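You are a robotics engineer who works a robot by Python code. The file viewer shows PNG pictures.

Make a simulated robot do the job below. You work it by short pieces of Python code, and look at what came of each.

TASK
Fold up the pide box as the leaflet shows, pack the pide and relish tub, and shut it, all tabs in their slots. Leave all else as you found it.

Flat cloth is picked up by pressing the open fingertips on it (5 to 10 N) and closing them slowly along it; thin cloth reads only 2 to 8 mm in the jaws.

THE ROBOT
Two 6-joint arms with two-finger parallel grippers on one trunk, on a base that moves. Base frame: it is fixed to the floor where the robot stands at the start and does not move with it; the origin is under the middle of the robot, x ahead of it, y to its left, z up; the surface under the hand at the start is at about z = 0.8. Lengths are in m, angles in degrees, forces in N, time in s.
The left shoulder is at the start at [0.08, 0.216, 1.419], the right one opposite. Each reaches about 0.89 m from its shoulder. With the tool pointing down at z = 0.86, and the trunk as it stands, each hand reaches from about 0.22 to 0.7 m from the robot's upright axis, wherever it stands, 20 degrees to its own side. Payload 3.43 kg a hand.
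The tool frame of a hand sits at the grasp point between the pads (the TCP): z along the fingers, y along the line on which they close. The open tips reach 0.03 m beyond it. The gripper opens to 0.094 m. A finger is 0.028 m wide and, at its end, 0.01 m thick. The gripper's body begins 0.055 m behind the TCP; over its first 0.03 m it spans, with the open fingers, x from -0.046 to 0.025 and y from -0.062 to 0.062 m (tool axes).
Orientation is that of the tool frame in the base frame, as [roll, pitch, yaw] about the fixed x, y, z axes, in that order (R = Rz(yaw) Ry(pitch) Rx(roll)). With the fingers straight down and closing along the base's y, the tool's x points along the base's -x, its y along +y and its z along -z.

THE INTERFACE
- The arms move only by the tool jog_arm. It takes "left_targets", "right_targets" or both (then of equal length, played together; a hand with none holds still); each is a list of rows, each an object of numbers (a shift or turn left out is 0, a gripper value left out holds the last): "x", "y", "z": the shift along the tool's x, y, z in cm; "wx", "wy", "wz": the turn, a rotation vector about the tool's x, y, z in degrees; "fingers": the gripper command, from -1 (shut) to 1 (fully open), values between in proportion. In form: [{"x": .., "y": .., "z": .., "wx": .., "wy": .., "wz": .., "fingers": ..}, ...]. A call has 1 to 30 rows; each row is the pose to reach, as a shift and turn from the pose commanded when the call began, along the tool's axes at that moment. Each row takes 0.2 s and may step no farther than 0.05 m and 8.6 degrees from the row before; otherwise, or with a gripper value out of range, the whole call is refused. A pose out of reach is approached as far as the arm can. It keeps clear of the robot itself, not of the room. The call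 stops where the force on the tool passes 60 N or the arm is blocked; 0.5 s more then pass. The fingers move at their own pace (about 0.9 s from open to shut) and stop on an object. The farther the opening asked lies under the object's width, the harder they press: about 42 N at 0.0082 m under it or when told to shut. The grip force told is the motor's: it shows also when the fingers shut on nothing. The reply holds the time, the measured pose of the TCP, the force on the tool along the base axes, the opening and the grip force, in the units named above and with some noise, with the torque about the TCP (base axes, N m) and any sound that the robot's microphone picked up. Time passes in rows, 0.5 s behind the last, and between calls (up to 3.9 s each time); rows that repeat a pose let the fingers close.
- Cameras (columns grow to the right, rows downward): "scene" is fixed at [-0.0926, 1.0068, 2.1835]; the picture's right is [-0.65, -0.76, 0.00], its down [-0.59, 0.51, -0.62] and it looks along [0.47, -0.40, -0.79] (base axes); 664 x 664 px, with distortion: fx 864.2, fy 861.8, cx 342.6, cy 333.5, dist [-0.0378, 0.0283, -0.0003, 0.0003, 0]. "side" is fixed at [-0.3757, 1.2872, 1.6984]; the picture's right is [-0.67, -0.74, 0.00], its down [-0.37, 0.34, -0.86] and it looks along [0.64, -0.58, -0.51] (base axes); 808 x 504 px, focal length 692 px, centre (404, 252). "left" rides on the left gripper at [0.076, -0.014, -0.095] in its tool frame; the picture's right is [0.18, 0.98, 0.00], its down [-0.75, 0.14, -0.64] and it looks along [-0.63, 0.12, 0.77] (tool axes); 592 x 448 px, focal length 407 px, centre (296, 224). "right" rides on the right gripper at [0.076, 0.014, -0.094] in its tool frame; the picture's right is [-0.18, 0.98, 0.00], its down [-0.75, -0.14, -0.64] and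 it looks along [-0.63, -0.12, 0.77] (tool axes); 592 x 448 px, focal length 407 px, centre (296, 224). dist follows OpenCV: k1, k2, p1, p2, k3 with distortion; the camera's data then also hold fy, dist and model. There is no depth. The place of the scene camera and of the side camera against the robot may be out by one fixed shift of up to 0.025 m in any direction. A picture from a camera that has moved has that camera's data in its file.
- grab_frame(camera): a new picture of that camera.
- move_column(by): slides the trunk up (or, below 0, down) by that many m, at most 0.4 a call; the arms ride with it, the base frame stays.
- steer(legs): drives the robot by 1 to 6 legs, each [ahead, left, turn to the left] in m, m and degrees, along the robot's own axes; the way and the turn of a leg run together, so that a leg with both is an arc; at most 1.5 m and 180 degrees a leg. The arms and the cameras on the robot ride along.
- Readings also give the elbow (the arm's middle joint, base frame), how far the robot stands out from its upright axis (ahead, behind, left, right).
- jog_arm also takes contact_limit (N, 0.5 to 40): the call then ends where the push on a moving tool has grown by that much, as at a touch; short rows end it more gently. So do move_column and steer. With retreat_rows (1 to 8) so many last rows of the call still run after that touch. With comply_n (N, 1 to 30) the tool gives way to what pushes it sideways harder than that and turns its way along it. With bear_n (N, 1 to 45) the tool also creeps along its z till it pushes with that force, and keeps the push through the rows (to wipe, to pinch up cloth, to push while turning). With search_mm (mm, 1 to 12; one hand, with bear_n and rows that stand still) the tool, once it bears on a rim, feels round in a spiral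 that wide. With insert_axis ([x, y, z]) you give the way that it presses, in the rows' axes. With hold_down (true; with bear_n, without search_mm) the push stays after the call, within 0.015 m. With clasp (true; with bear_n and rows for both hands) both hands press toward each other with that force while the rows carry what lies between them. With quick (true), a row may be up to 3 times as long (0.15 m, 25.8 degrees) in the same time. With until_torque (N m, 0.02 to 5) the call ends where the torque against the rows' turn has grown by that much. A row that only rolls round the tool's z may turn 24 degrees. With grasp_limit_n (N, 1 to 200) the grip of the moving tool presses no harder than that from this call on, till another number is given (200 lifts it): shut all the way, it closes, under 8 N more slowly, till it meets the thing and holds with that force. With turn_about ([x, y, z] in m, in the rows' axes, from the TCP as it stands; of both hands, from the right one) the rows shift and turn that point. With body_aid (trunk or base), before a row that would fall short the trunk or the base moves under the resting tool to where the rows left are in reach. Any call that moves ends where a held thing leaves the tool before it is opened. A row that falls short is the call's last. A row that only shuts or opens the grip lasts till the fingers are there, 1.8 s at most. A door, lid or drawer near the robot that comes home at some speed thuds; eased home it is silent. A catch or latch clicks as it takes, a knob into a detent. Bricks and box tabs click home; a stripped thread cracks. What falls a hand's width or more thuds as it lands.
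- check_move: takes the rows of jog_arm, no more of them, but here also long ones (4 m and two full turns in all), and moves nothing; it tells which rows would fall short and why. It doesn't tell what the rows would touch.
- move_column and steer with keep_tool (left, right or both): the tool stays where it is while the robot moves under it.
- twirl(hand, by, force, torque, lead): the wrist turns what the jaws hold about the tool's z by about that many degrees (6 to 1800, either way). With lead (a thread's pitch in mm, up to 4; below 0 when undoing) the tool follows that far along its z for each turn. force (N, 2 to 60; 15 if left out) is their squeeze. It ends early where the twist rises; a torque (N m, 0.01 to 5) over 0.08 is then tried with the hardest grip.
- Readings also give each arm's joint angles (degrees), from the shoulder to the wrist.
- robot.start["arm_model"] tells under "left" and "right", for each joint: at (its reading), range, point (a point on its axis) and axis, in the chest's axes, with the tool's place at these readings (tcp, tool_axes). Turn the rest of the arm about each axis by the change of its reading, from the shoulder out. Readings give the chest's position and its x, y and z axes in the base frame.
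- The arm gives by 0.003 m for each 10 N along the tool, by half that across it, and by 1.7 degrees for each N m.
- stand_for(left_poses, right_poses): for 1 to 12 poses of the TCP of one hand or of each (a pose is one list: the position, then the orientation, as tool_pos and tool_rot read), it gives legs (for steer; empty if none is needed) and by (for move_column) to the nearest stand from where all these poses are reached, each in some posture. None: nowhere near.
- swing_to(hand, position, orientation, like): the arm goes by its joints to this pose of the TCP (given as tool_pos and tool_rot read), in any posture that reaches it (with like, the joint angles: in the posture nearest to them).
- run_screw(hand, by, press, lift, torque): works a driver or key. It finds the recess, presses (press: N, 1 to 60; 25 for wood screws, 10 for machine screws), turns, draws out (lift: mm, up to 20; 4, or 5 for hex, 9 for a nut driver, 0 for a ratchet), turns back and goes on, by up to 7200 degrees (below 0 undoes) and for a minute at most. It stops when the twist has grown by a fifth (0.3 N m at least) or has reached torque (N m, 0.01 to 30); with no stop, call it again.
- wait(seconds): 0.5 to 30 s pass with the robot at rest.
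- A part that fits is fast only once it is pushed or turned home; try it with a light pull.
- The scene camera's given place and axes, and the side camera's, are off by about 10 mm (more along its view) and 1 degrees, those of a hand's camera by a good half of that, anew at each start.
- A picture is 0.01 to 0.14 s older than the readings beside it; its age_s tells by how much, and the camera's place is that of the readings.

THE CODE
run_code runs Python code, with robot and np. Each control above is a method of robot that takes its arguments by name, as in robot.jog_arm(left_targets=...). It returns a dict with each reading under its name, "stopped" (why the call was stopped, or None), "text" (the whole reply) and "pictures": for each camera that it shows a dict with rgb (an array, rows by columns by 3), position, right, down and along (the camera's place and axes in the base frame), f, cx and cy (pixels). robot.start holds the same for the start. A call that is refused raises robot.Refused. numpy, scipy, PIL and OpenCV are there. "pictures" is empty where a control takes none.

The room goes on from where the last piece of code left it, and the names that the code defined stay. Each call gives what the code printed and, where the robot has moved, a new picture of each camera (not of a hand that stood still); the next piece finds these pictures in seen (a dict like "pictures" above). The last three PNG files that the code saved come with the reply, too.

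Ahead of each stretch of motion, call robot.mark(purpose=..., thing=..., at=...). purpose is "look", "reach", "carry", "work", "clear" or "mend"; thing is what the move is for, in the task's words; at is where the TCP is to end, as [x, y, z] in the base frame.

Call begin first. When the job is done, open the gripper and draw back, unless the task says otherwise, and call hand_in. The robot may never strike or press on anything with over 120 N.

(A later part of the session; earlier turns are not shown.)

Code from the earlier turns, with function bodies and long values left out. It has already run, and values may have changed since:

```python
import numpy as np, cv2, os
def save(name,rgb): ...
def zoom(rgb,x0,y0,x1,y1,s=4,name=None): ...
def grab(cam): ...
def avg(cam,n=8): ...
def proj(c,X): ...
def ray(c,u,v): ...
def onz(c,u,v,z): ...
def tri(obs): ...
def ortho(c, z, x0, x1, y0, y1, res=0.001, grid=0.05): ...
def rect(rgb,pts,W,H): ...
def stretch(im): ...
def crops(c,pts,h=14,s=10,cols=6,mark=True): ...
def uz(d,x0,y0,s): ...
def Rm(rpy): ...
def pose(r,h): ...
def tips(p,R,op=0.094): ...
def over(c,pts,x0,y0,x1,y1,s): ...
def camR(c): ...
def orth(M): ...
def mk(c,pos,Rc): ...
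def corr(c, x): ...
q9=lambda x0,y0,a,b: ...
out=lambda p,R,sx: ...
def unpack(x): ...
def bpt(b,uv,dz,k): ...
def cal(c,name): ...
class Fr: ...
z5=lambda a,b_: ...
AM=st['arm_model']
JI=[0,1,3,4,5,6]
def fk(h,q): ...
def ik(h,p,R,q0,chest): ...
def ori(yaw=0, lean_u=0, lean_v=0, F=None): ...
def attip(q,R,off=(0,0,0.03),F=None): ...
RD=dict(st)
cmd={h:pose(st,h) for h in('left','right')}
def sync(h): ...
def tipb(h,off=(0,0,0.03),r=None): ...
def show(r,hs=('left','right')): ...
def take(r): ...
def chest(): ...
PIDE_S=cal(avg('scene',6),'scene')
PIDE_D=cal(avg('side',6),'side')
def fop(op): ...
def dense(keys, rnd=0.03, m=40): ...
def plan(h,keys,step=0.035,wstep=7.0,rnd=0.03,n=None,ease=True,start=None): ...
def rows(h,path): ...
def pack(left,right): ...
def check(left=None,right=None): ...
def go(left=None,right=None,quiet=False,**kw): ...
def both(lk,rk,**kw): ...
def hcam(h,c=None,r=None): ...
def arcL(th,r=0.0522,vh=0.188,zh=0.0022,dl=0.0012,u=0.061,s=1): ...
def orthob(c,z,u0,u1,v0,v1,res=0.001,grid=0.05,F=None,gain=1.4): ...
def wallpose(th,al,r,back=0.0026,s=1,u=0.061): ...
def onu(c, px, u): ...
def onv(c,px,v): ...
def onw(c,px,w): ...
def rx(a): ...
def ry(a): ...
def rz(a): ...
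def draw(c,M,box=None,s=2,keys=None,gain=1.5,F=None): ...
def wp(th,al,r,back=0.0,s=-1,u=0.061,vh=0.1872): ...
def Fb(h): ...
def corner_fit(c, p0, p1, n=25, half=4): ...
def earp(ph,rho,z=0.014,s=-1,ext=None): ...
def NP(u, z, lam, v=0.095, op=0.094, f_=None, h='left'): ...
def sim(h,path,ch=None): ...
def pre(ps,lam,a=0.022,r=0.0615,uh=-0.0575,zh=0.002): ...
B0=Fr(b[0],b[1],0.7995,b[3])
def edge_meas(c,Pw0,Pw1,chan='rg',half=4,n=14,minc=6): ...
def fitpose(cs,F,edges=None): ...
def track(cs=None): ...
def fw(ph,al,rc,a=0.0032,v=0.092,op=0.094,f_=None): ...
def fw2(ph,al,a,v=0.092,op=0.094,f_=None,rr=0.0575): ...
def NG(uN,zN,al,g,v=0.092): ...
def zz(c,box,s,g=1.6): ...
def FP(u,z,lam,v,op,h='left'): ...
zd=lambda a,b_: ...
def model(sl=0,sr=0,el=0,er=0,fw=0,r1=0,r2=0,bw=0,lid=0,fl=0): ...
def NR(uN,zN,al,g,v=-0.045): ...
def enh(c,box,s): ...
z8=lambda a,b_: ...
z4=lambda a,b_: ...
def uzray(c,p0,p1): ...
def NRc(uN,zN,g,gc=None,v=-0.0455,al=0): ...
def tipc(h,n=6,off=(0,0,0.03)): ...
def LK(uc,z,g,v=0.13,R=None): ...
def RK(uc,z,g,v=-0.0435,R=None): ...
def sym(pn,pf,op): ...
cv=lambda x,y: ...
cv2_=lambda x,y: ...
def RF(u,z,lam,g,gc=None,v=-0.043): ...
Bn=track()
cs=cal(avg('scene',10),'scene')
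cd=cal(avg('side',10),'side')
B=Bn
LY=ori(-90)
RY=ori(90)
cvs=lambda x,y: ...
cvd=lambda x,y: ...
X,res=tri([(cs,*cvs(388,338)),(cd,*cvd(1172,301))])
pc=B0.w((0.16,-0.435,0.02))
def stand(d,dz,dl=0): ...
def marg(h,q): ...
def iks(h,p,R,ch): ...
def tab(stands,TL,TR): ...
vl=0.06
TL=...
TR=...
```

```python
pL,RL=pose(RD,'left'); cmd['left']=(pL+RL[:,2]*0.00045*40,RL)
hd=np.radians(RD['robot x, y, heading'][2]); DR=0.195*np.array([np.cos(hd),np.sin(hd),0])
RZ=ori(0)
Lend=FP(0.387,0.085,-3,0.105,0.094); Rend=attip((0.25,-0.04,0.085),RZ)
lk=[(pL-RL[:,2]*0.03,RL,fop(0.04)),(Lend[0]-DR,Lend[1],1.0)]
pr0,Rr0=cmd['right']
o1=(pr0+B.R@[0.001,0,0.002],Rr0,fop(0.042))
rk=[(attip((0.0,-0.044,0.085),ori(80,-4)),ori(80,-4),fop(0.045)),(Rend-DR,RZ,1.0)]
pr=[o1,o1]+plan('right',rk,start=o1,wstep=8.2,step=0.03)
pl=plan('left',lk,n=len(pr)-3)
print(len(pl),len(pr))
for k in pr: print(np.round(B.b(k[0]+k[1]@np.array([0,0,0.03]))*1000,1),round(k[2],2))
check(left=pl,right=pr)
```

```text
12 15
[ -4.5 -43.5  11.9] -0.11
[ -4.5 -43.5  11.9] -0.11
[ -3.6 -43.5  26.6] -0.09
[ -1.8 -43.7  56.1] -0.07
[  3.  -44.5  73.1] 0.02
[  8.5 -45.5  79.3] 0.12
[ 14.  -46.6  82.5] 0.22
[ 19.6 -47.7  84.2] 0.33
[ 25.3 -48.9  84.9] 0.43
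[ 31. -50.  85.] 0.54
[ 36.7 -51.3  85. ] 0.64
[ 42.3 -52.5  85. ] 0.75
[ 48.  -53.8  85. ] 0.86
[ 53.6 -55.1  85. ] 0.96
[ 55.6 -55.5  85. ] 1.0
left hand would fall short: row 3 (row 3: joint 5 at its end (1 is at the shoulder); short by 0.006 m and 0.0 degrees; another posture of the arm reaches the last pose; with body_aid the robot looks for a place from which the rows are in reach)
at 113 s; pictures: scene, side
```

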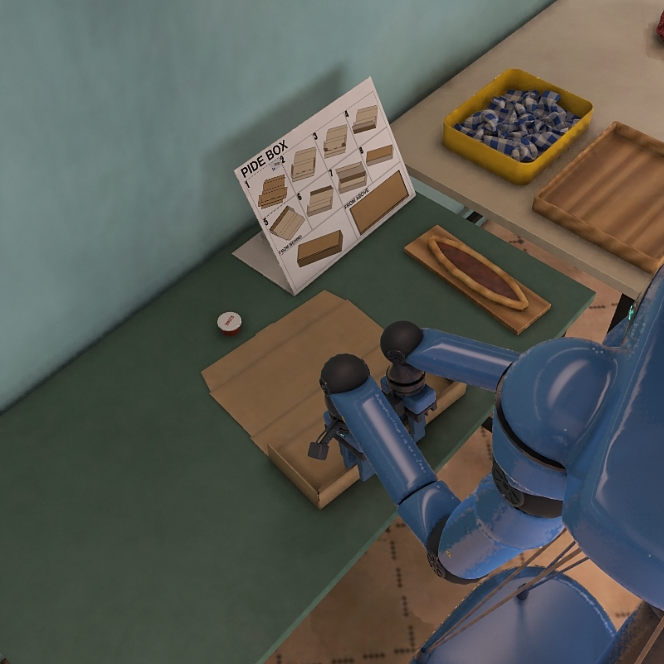

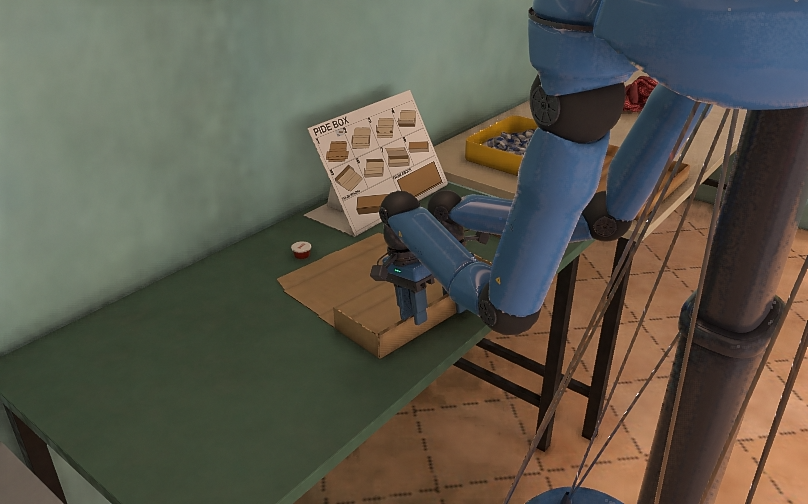

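```python
Lend=FP(0.387,0.055,-3,0.105,0.094); Rend=attip((0.25,-0.04,0.072),RZ)
R1=ori(-90,-3)
lk=[(attip((-0.012,0.105,0.085),R1),R1,fop(0.036)),(attip((0.06,0.10,0.085),R1),R1,fop(0.07)),(Lend[0]-DR,Lend[1],1.0)]
rk=[(attip((0.0,-0.044,0.088),ori(82,-4)),ori(82,-4),fop(0.045)),(Rend-DR,RZ,1.0)]
pr=[o1,o1]+plan('right',rk,start=o1,wstep=8.2,step=0.03,rnd=0.02)
l1=(pL+RL[:,2]*0.004,RL,fop(0.032))
pl=[l1]+plan('left',lk,n=len(pr)-2,start=l1,rnd=0.015)
for k in pl: print(np.round(B.b(k[0]+k[1]@np.array([0,0,0.03]))*1000,1),round(k[2],2))
r=check(left=pl,right=pr)
if 'every row' in r['text']:
    robot.mark(purpose='clear',thing='front wall of the pide box',at=list(map(float,pl[-1][0])))
    r=go(left=pl,right=pr)
```

```text
[-16.1 104.4  57.8] -0.32
[-15.3 104.5  63.3] -0.3
[-13.4 104.7  74.4] -0.26
[ -3.9 104.4  84.1] -0.15
[ 11.  103.4  85. ] -0.0
[ 25.9 102.4  85. ] 0.15
[ 40.8 101.3  85. ] 0.3
[ 55.6 100.2  84.4] 0.44
[70.2 98.7 81.6] 0.55
[84.3 97.  77.2] 0.63
[98.4 95.3 72.6] 0.72
[112.5  93.5  68.1] 0.8
[126.6  91.8  63.6] 0.89
[140.7  90.1  59. ] 0.97
[145.7  89.5  57.5] 1.0
every row is in reach
t 116.2 stopped: None
  > left joints allow a turn about the tool's z of: [90.0, -250.0]
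  > right joints allow a turn about the tool's z of: [140.0, -190.0]
 left  tip(box) [149.6  88.2  57.6] cmd-err [ 4.3 -1.3  0.1] rot-err [ 0.   0.8 -0.1] F(box) [ 0.3  0.2 -0.4] T [0.   0.02 0.03] open 0.0921 grip 0.1
 right tip(box) [ 56.4 -54.2  71.7] cmd-err [ 0.9  1.4 -0.3] rot-err [-0.1  0.3 -0.2] F(box) [ 0.1  0.3 -0.3] T [-0.02 -0.01  0.04] open 0.092 grip 0.0
at 116 s; pictures: scene, right, left, side
```

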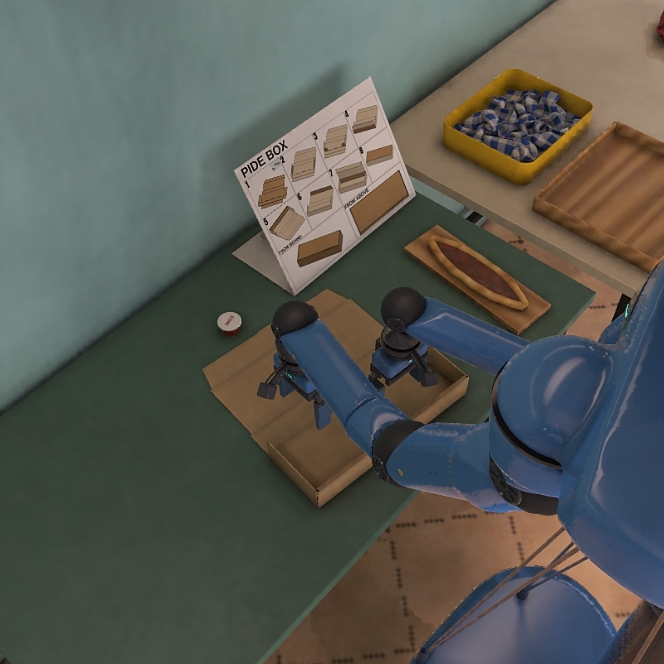

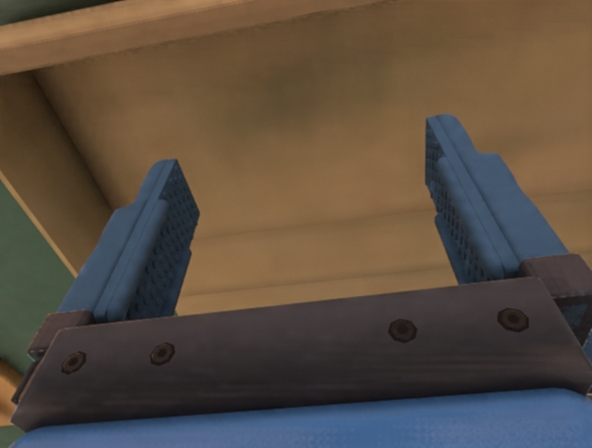

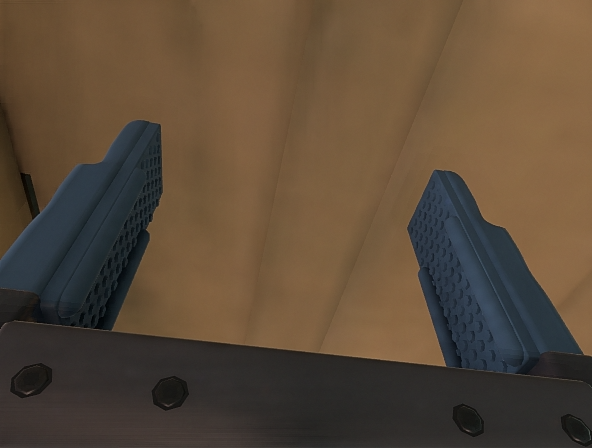

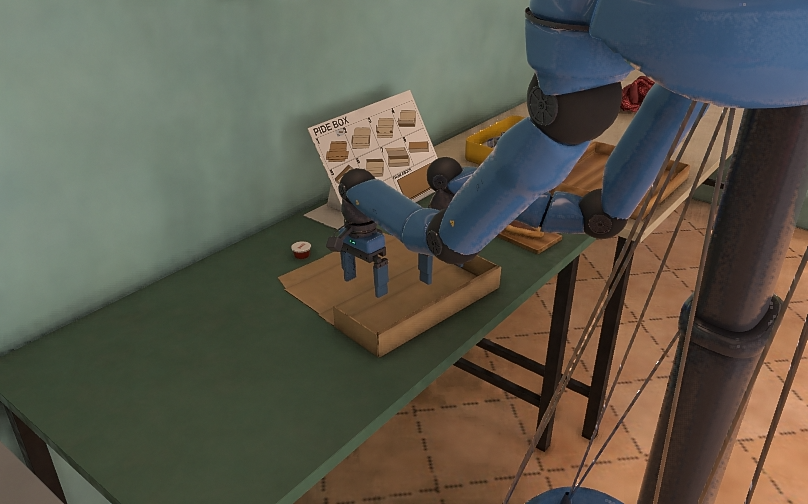

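```python
Bn=track()
cs=cal(avg('scene',8),'scene'); cd=cal(avg('side',8),'side')
M=model(90,90,90,90,90,90,90)
save('a.png',np.hstack([draw(cs,M,(190,270,490,520),3,keys=['front','rim','sideL','sideR','lid','flap','back'],F=Bn),draw(cd,M,(265,200,515,408),3.6,keys=['front','rim','sideL','sideR','lid','flap','back'],F=Bn)[:750]]) if False else draw(cs,M,(190,270,490,520),4,keys=['front','rim','sideL','sideR','lid','flap','back'],F=Bn))
save('b.png',draw(cd,M,(265,220,515,370),5,keys=['front','rim','sideL','sideR','lid','flap','back'],F=Bn))
```

```text
blank vs current frame (mm, deg): [ 1.1 -0.3  0. ] -0.87 155 0.18
at 116 s; pictures: a.png, b.png
```

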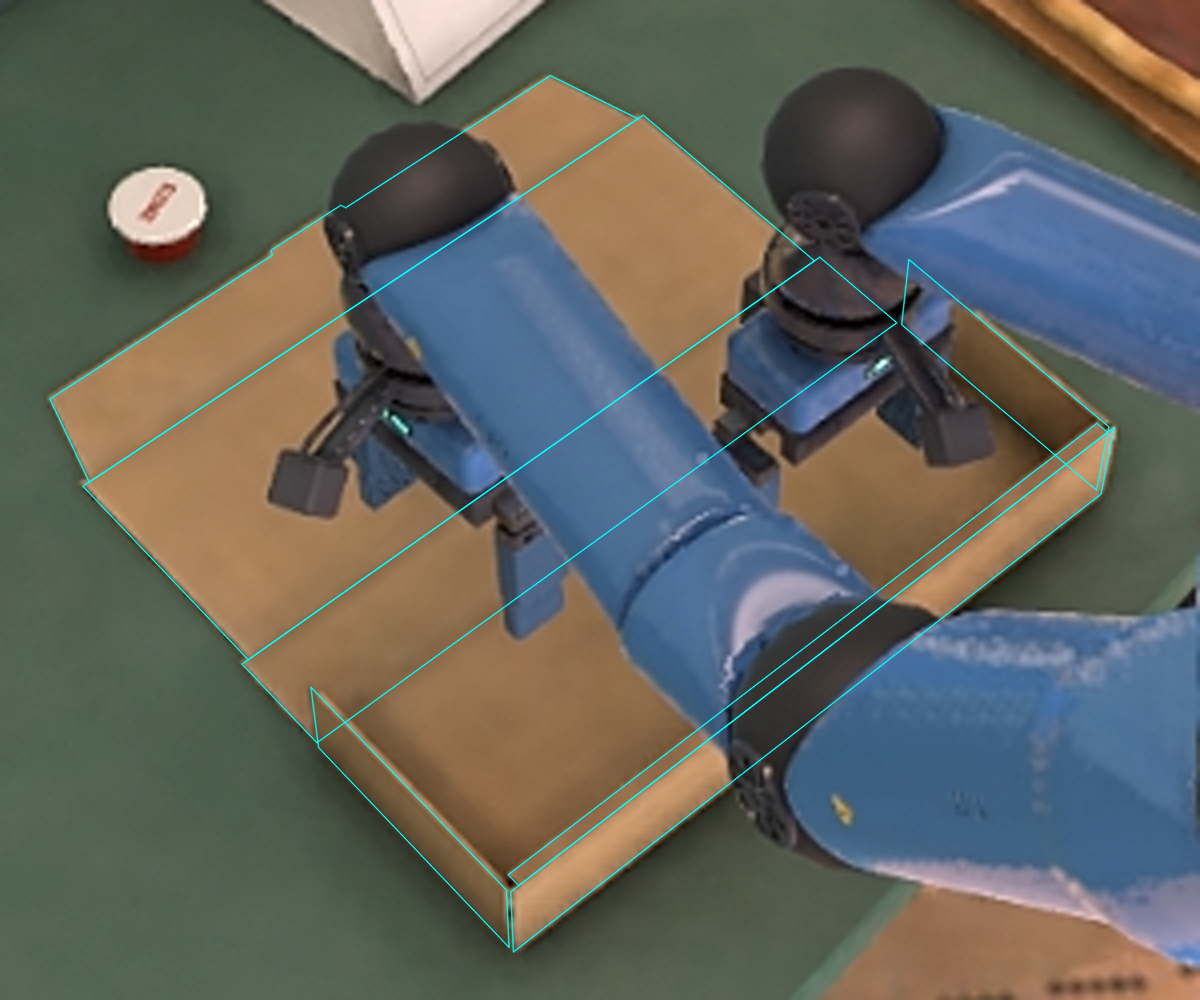

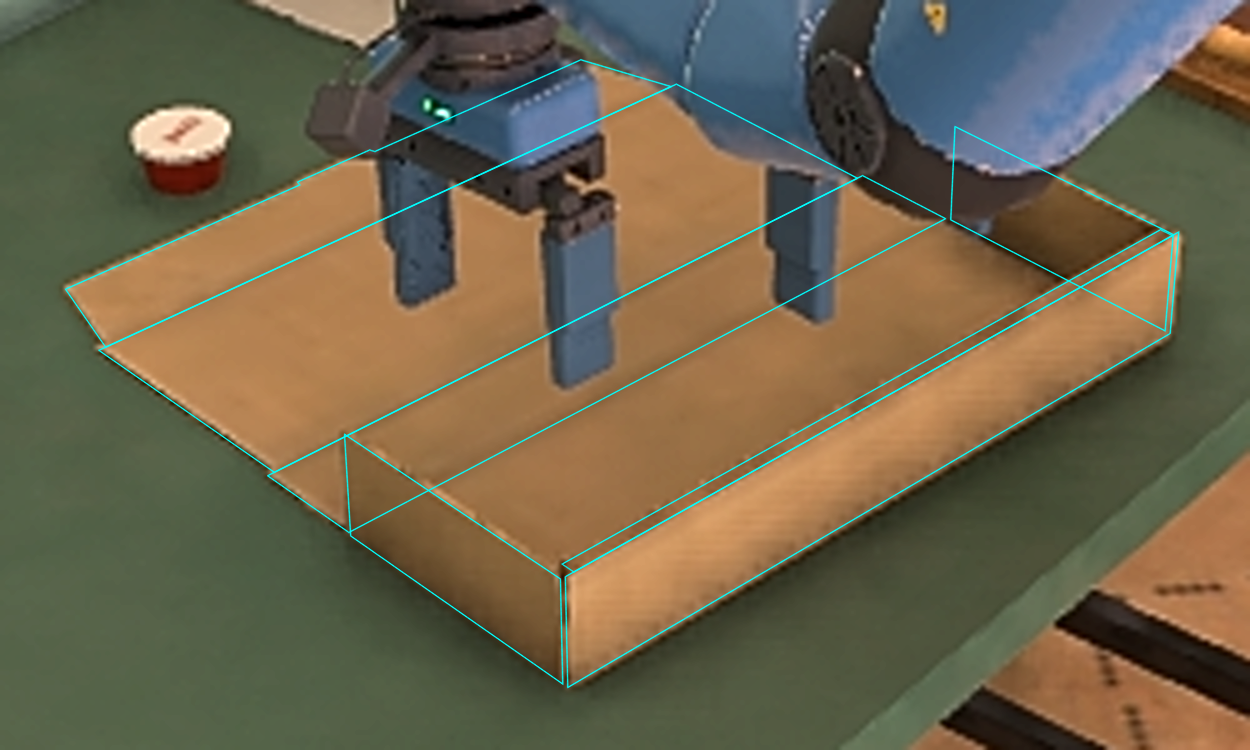

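```python
B=Bn; LY=ori(-90); RY=ori(90); RZ=ori(0)
robot.mark(purpose='reach',thing='lid flap of the pide box',at=list(map(float,cmd['left'][0]+DR)))
r=take(robot.steer(legs=[[0.195,0,0]])); sync('left'); sync('right'); show(r)
print(RD['robot x, y, heading'],RD['chest position'])
cl=hcam('left',avg('left',6)); cr=hcam('right',avg('right',6))
M=model(90,90,90,90,90,90,90)
save('a.png',np.hstack([draw(cl,M,None,1.6,keys=['lid','flap','back']),draw(cr,M,None,1.6,keys=['lid','flap','back'])]))
```

```text
t 118.5 stopped: None
 left  tip(box) [342.6 107.1  55.5] cmd-err [0. 0. 0.] rot-err [0. 0. 0.] F(box) [ 0.9 -0.2 -0.5] T [ 0.02 -0.    0.  ] open 0.0921 grip 0.0
 right tip(box) [253.  -36.1  70.1] cmd-err [0. 0. 0.] rot-err [0. 0. 0.] F(box) [ 0.4 -0.  -0.7] T [ 0.03 -0.01 -0.01] open 0.092 grip 0.1
[0.2484, 0.357, 6.3] [0.2494, 0.361, 1.4178]
at 118 s; pictures: scene, right, left, side, a.png
```

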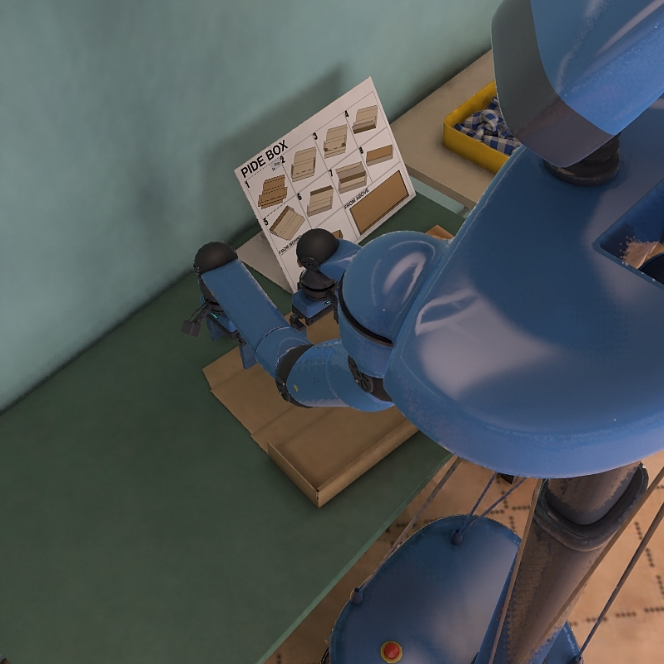

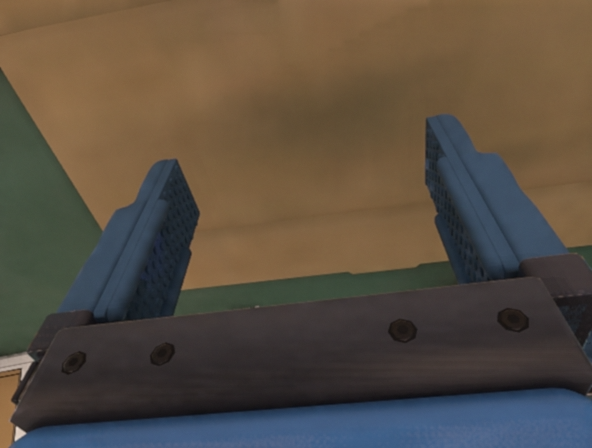

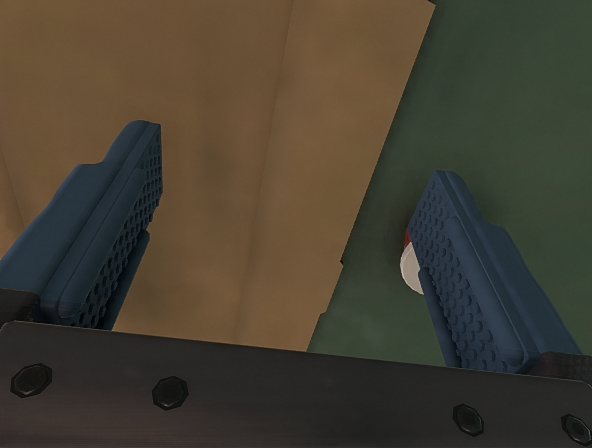

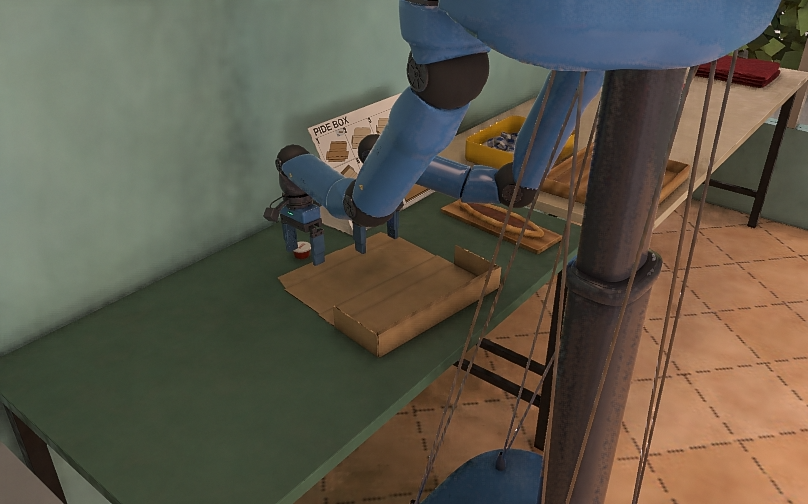

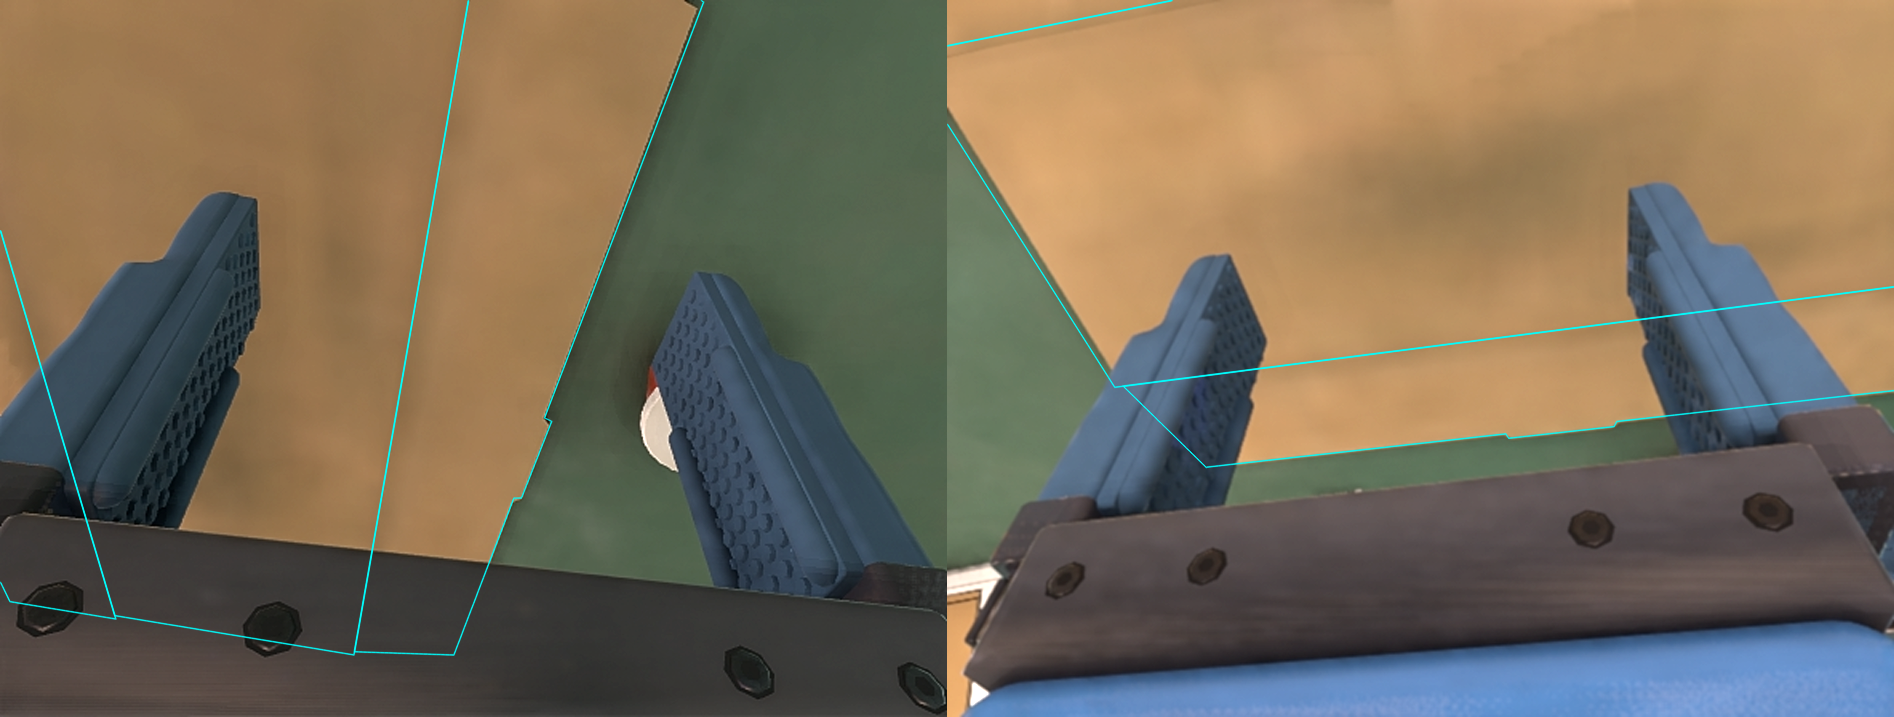

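```python
PIDE_D=cal(avg('side',12),'side')
def LF(u,z,lam,v=0.105,op=0.092):
    k=FP(u,z,lam,v,op,'left'); return (k[0],k[1],1.0)
kl=LF(0.390,0.005,-3); kr=(attip((0.25,-0.036,0.0055),RZ),RZ,1.0)
pl,pr=both([kl],[kr],step=0.025)
robot.mark(purpose='reach',thing='lid and lid flap of the pide box',at=list(map(float,kl[0])))
r=go(left=pl,right=pr,quiet=True)
kr2=(attip((0.25,-0.036,0.002),RZ),RZ,1.0)
robot.mark(purpose='work',thing='hold the lid of the pide box down',at=list(map(float,kr2[0])))
r=go(right=[kr2]*4,bear_n=25,hold_down=True)
FO=np.array([0,0.046,0.03])
print('F',np.round(tipb('left',FO)*1000,1),'N',np.round(tipb('left',FO*[1,-1,1])*1000,1))
cl=hcam('left',avg('left',6)); save('a.png',draw(cl,M,(300,40,520,330),4,keys=['lid','flap','back']))
```

```text
t 120.8 stopped: None
  > left_mean force: [-0.1, -0.13, -0.1]
  > right_mean force: [-3.78, -4.33, 24.54]
  > right_still pressing with: 25
  > right joints allow a turn about the tool's z of: [140.0, -200.0]
 left  tip(box) [340.2 104.9   9.8] cmd-err [-3.8 -0.2  2.4] rot-err [-0.  -0.  -0.1] F(box) [1.1 0.3 0. ] T [0.02 0.03 0.03] open 0.0921 grip 0.0
 right tip(box) [247.7 -36.6   2.3] cmd-err [-2.5 -0.6  0.3] rot-err [-0.  -0.3 -0.3] F(box) [-3.8 -5.  26.1] T [-0.04  0.23 -0.01] open 0.0917 grip 0.1
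F [386.2 104.8   7.4] N [294.3 104.9  12.2]
at 121 s; pictures: scene, right, left, side, a.png
```

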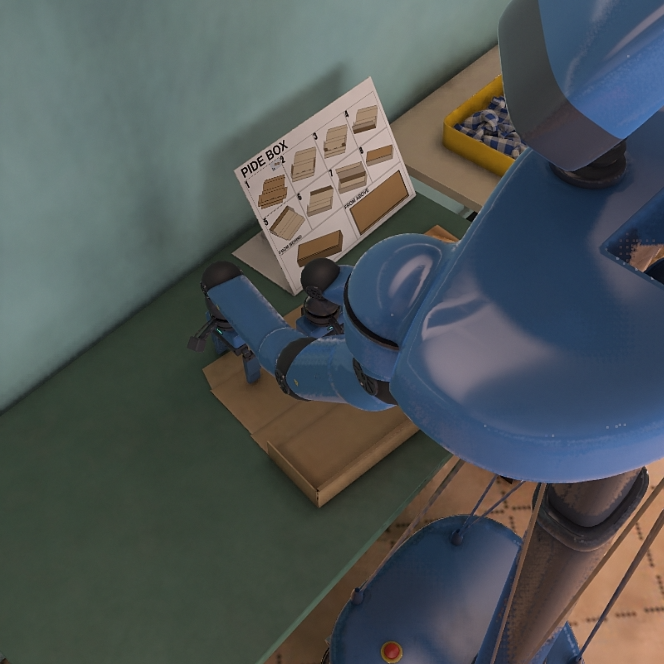

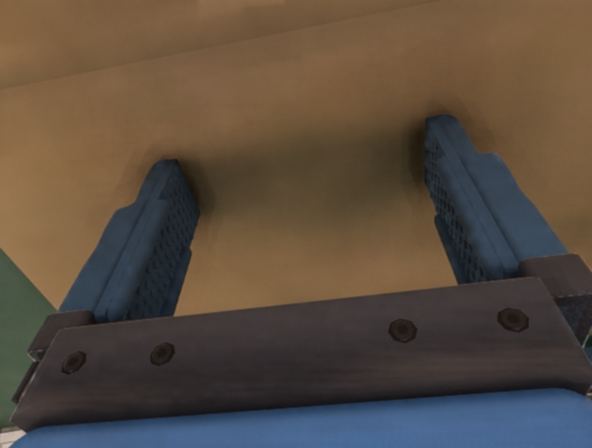

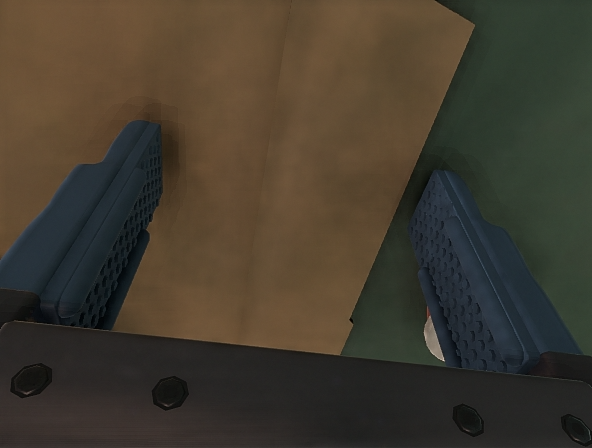

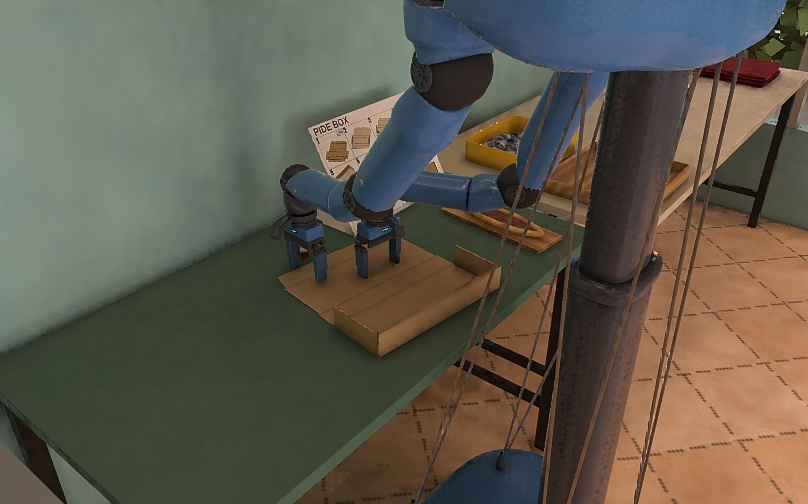

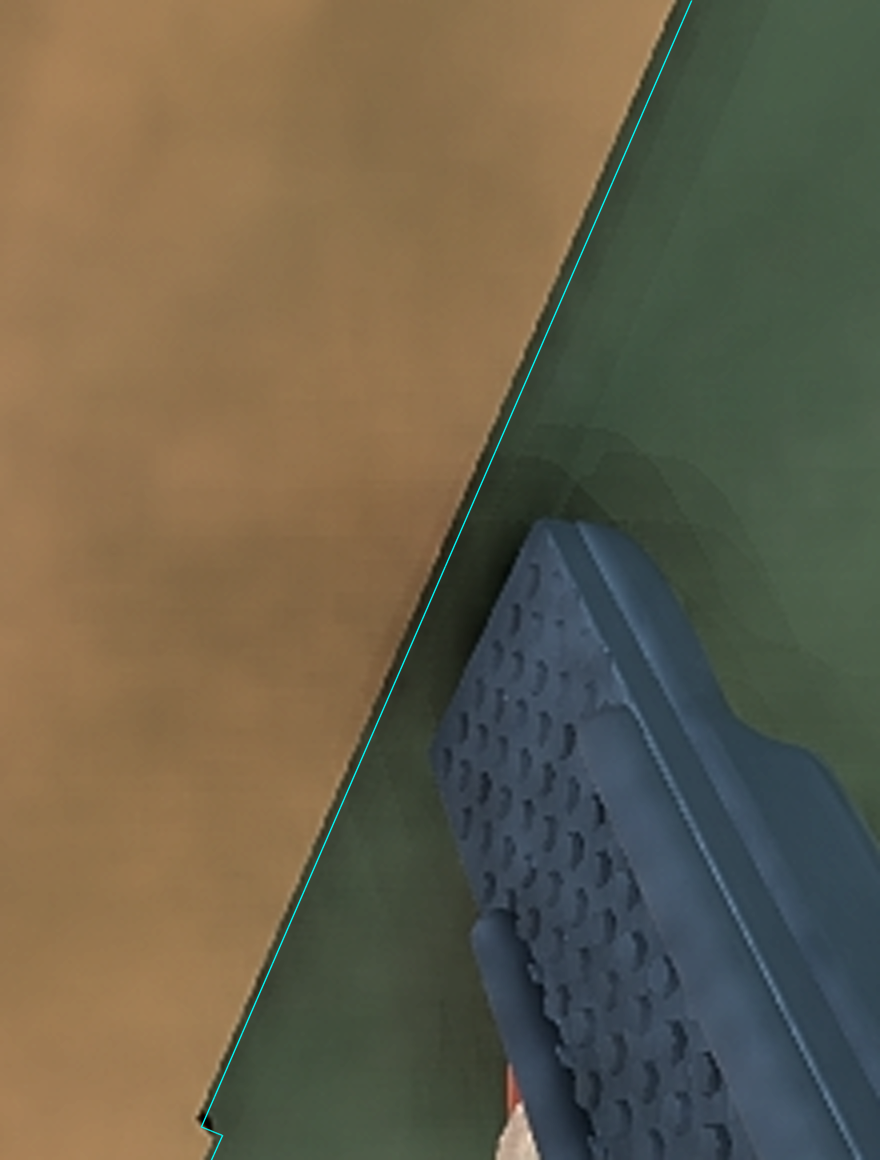

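```python
du,dz=0.0038,-0.0024
def LFo(u,z,lam): return LF(u+du,z+dz,lam)
pl=[LFo(0.386,0.002,-3),LFo(0.3855,-0.0012,-3),LFo(0.3845,-0.0012,-3),LFo(0.381,-0.0012,-3),LFo(0.3772,-0.0012,-3)]
robot.mark(purpose='work',thing='lid flap of the pide box',at=list(map(float,pl[-1][0])))
r=go(left=pl)
print('F',np.round(tipb('left',FO)*1000,1),'N',np.round(tipb('left',FO*[1,-1,1])*1000,1))
cl=hcam('left',avg('left',6)); save('a.png',draw(cl,M,(360,120,480,280),7,keys=['lid','flap','back']))
```

```text
t 122.1 stopped: None
  > right_still pressing with: 25
  > left joints allow a turn about the tool's z of: [90.0, -250.0]
 left  tip(box) [334.6 105.4   2.3] cmd-err [-0.9  0.5  3.5] rot-err [-0.1 -0.9  0. ] F(box) [ 6.9 -1.1  1.2] T [ 0.04 -0.32 -0.03] open 0.0928 grip 3.5
 right tip(box) [247.6 -36.6   2.3] cmd-err [0. 0. 0.] rot-err [ 0.   0.1 -0. ] F(box) [-7.4 -4.2 27.1] T [-0.03  0.25  0.02] open 0.0917 grip 0.1
F [380.6 105.5   0.6] N [288.6 105.4   4. ]
at 122 s; pictures: scene, left, side, a.png
```

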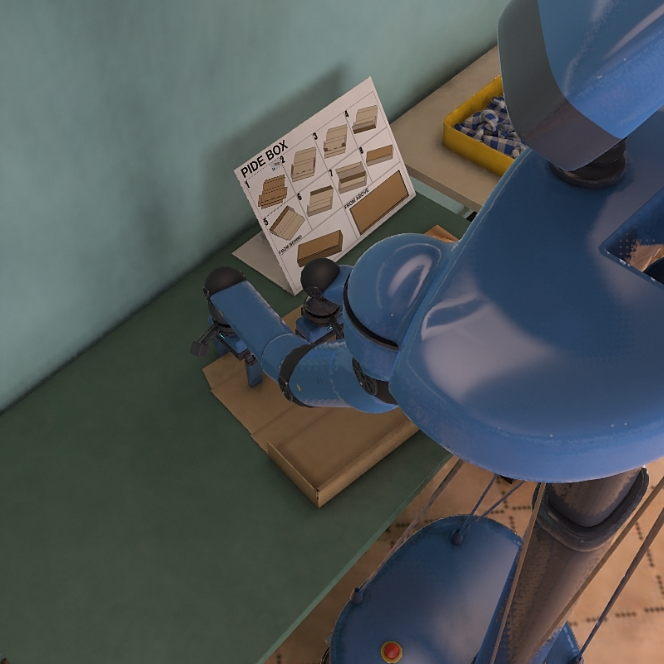

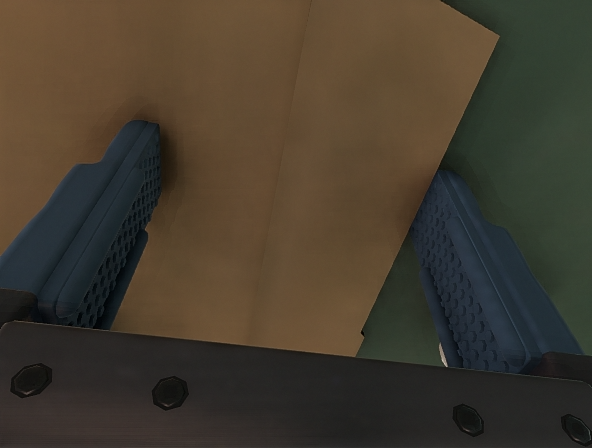

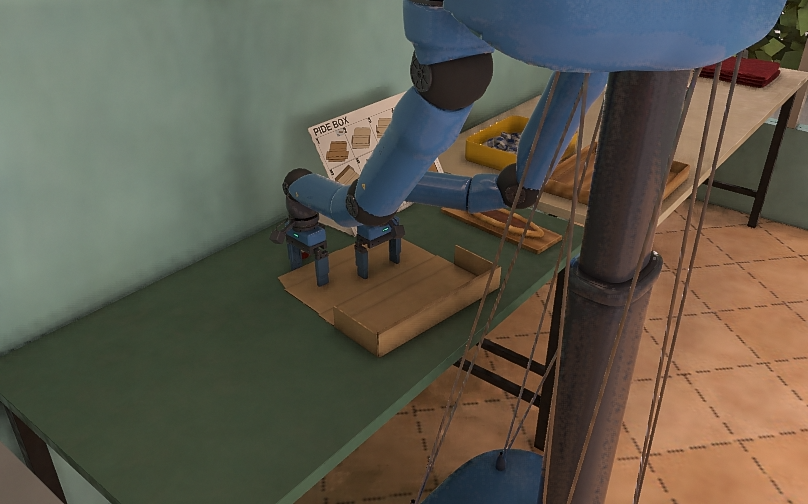

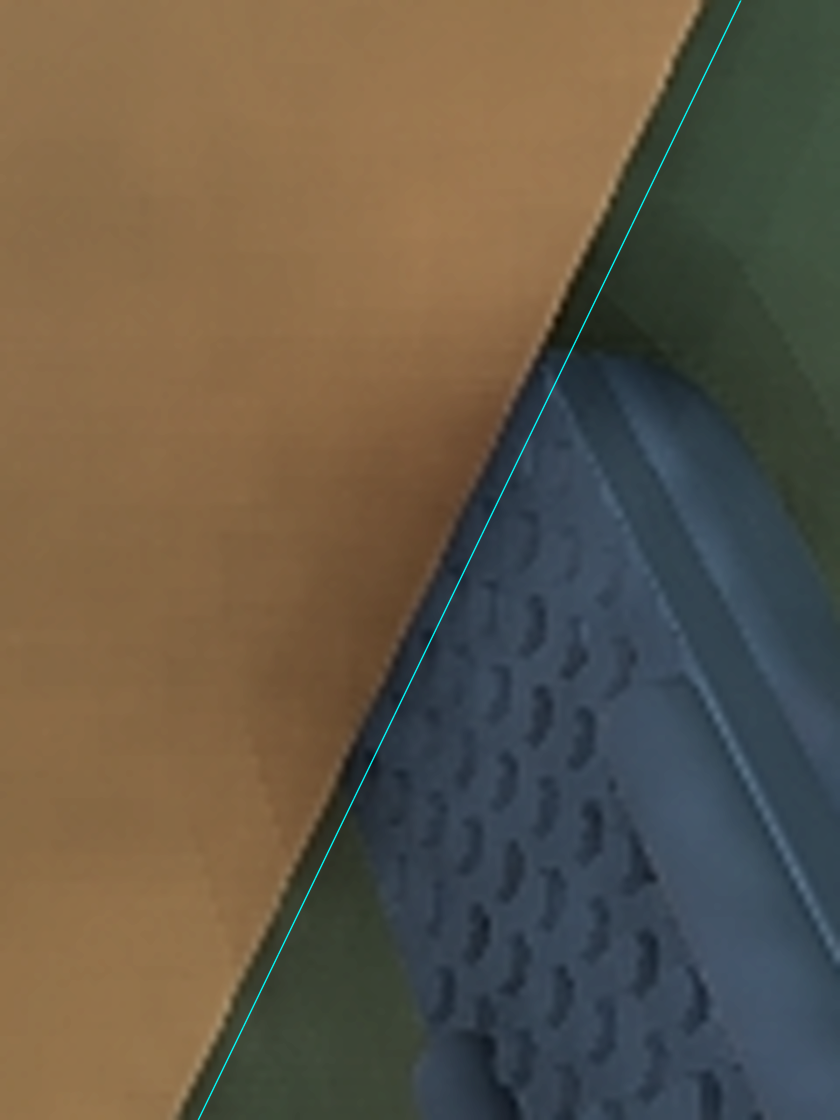

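```python
HU=0.3273
def arc(ph,r_,lam): return LFo(HU+r_*np.cos(np.radians(ph)),0.002+r_*np.sin(np.radians(ph)),lam)
pl=[LFo(0.3748,-0.0012,-3),arc(1,0.0473,-6),arc(8,0.047,-10.5),arc(17,0.0465,-15),arc(28,0.0458,-19),arc(41,0.0448,-20),arc(55,0.0435,-18),arc(66,0.043,-15)]
r=check(left=pl)
if 'every row' in r['text']:
    robot.mark(purpose='work',thing='lid flap of the pide box',at=list(map(float,pl[-1][0])))
    r=go(left=pl)
    print('F',np.round(tipb('left',FO)*1000,1),'N',np.round(tipb('left',FO*[1,-1,1])*1000,1))
```

```text
every row is in reach
t 124.9 stopped: None
  > right_still pressing with: 25
  > left joints allow a turn about the tool's z of: [90.0, -250.0]
 left  tip(box) [301.2 106.3  52.5] cmd-err [-2.9  1.3  1.7] rot-err [-0.   0.  -0.1] F(box) [ 0.7 -0.1  0.4] T [0.   0.03 0.01] open 0.0921 grip 0.1
 right tip(box) [245.  -35.1   3.8] cmd-err [-2.6  1.4  1.5] rot-err [0.1 0.2 0.5] F(box) [-6.2 -2.8 25.5] T [-0.01  0.27  0.23] open 0.0917 grip 0.0
F [345.7 106.3  40.6] N [256.8 106.4  64.4]
at 125 s; pictures: scene, left, side
```

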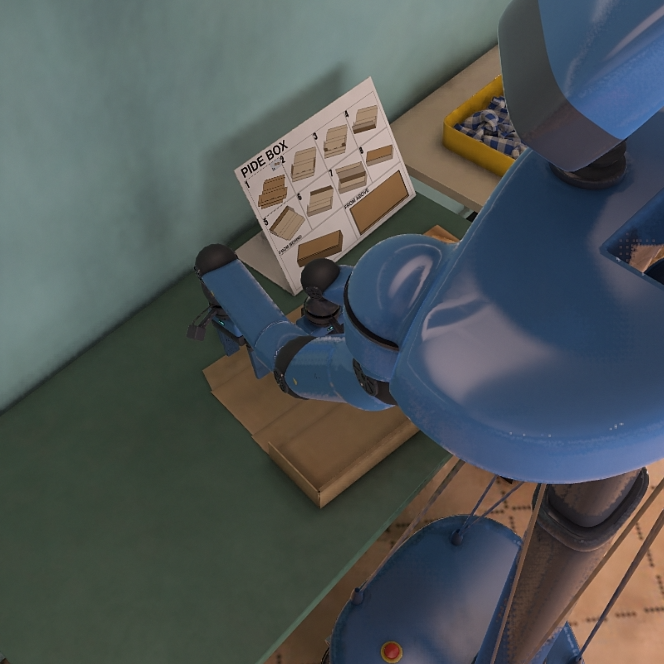

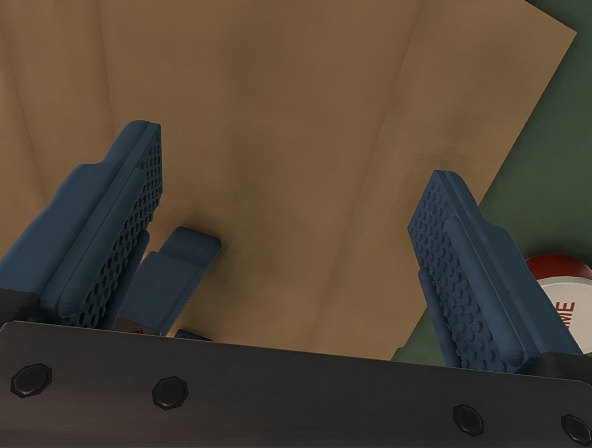

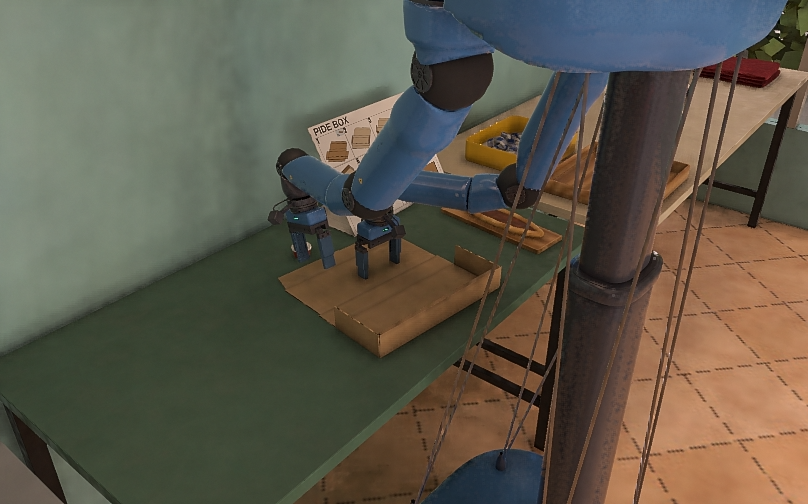

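```python
Bn=track()
cl=hcam('left',avg('left',8)); cr=hcam('right',avg('right',8)); cs=cal(avg('scene',8),'scene'); cd=cal(avg('side',8),'side')
M=model(90,90,90,90,90,90,90)
save('a.png',np.hstack([draw(cl,M,(330,0,592,370),3,keys=['lid','flap','back'],F=Bn),draw(cr,M,(40,0,532,370),3,keys=['lid','flap','back'],F=Bn)[:,:1100]]))
save('b.png',np.hstack([draw(cs,M,(190,330,280,460),7,keys=['lid','flap','back'],F=Bn),draw(cd,M,(265,225,375,355),7,keys=['lid','flap','back'],F=Bn)]))
```

```text
blank vs current frame (mm, deg): [-1.  -1.4  0. ] 0.37 137 0.13
at 125 s; pictures: a.png, b.png
```

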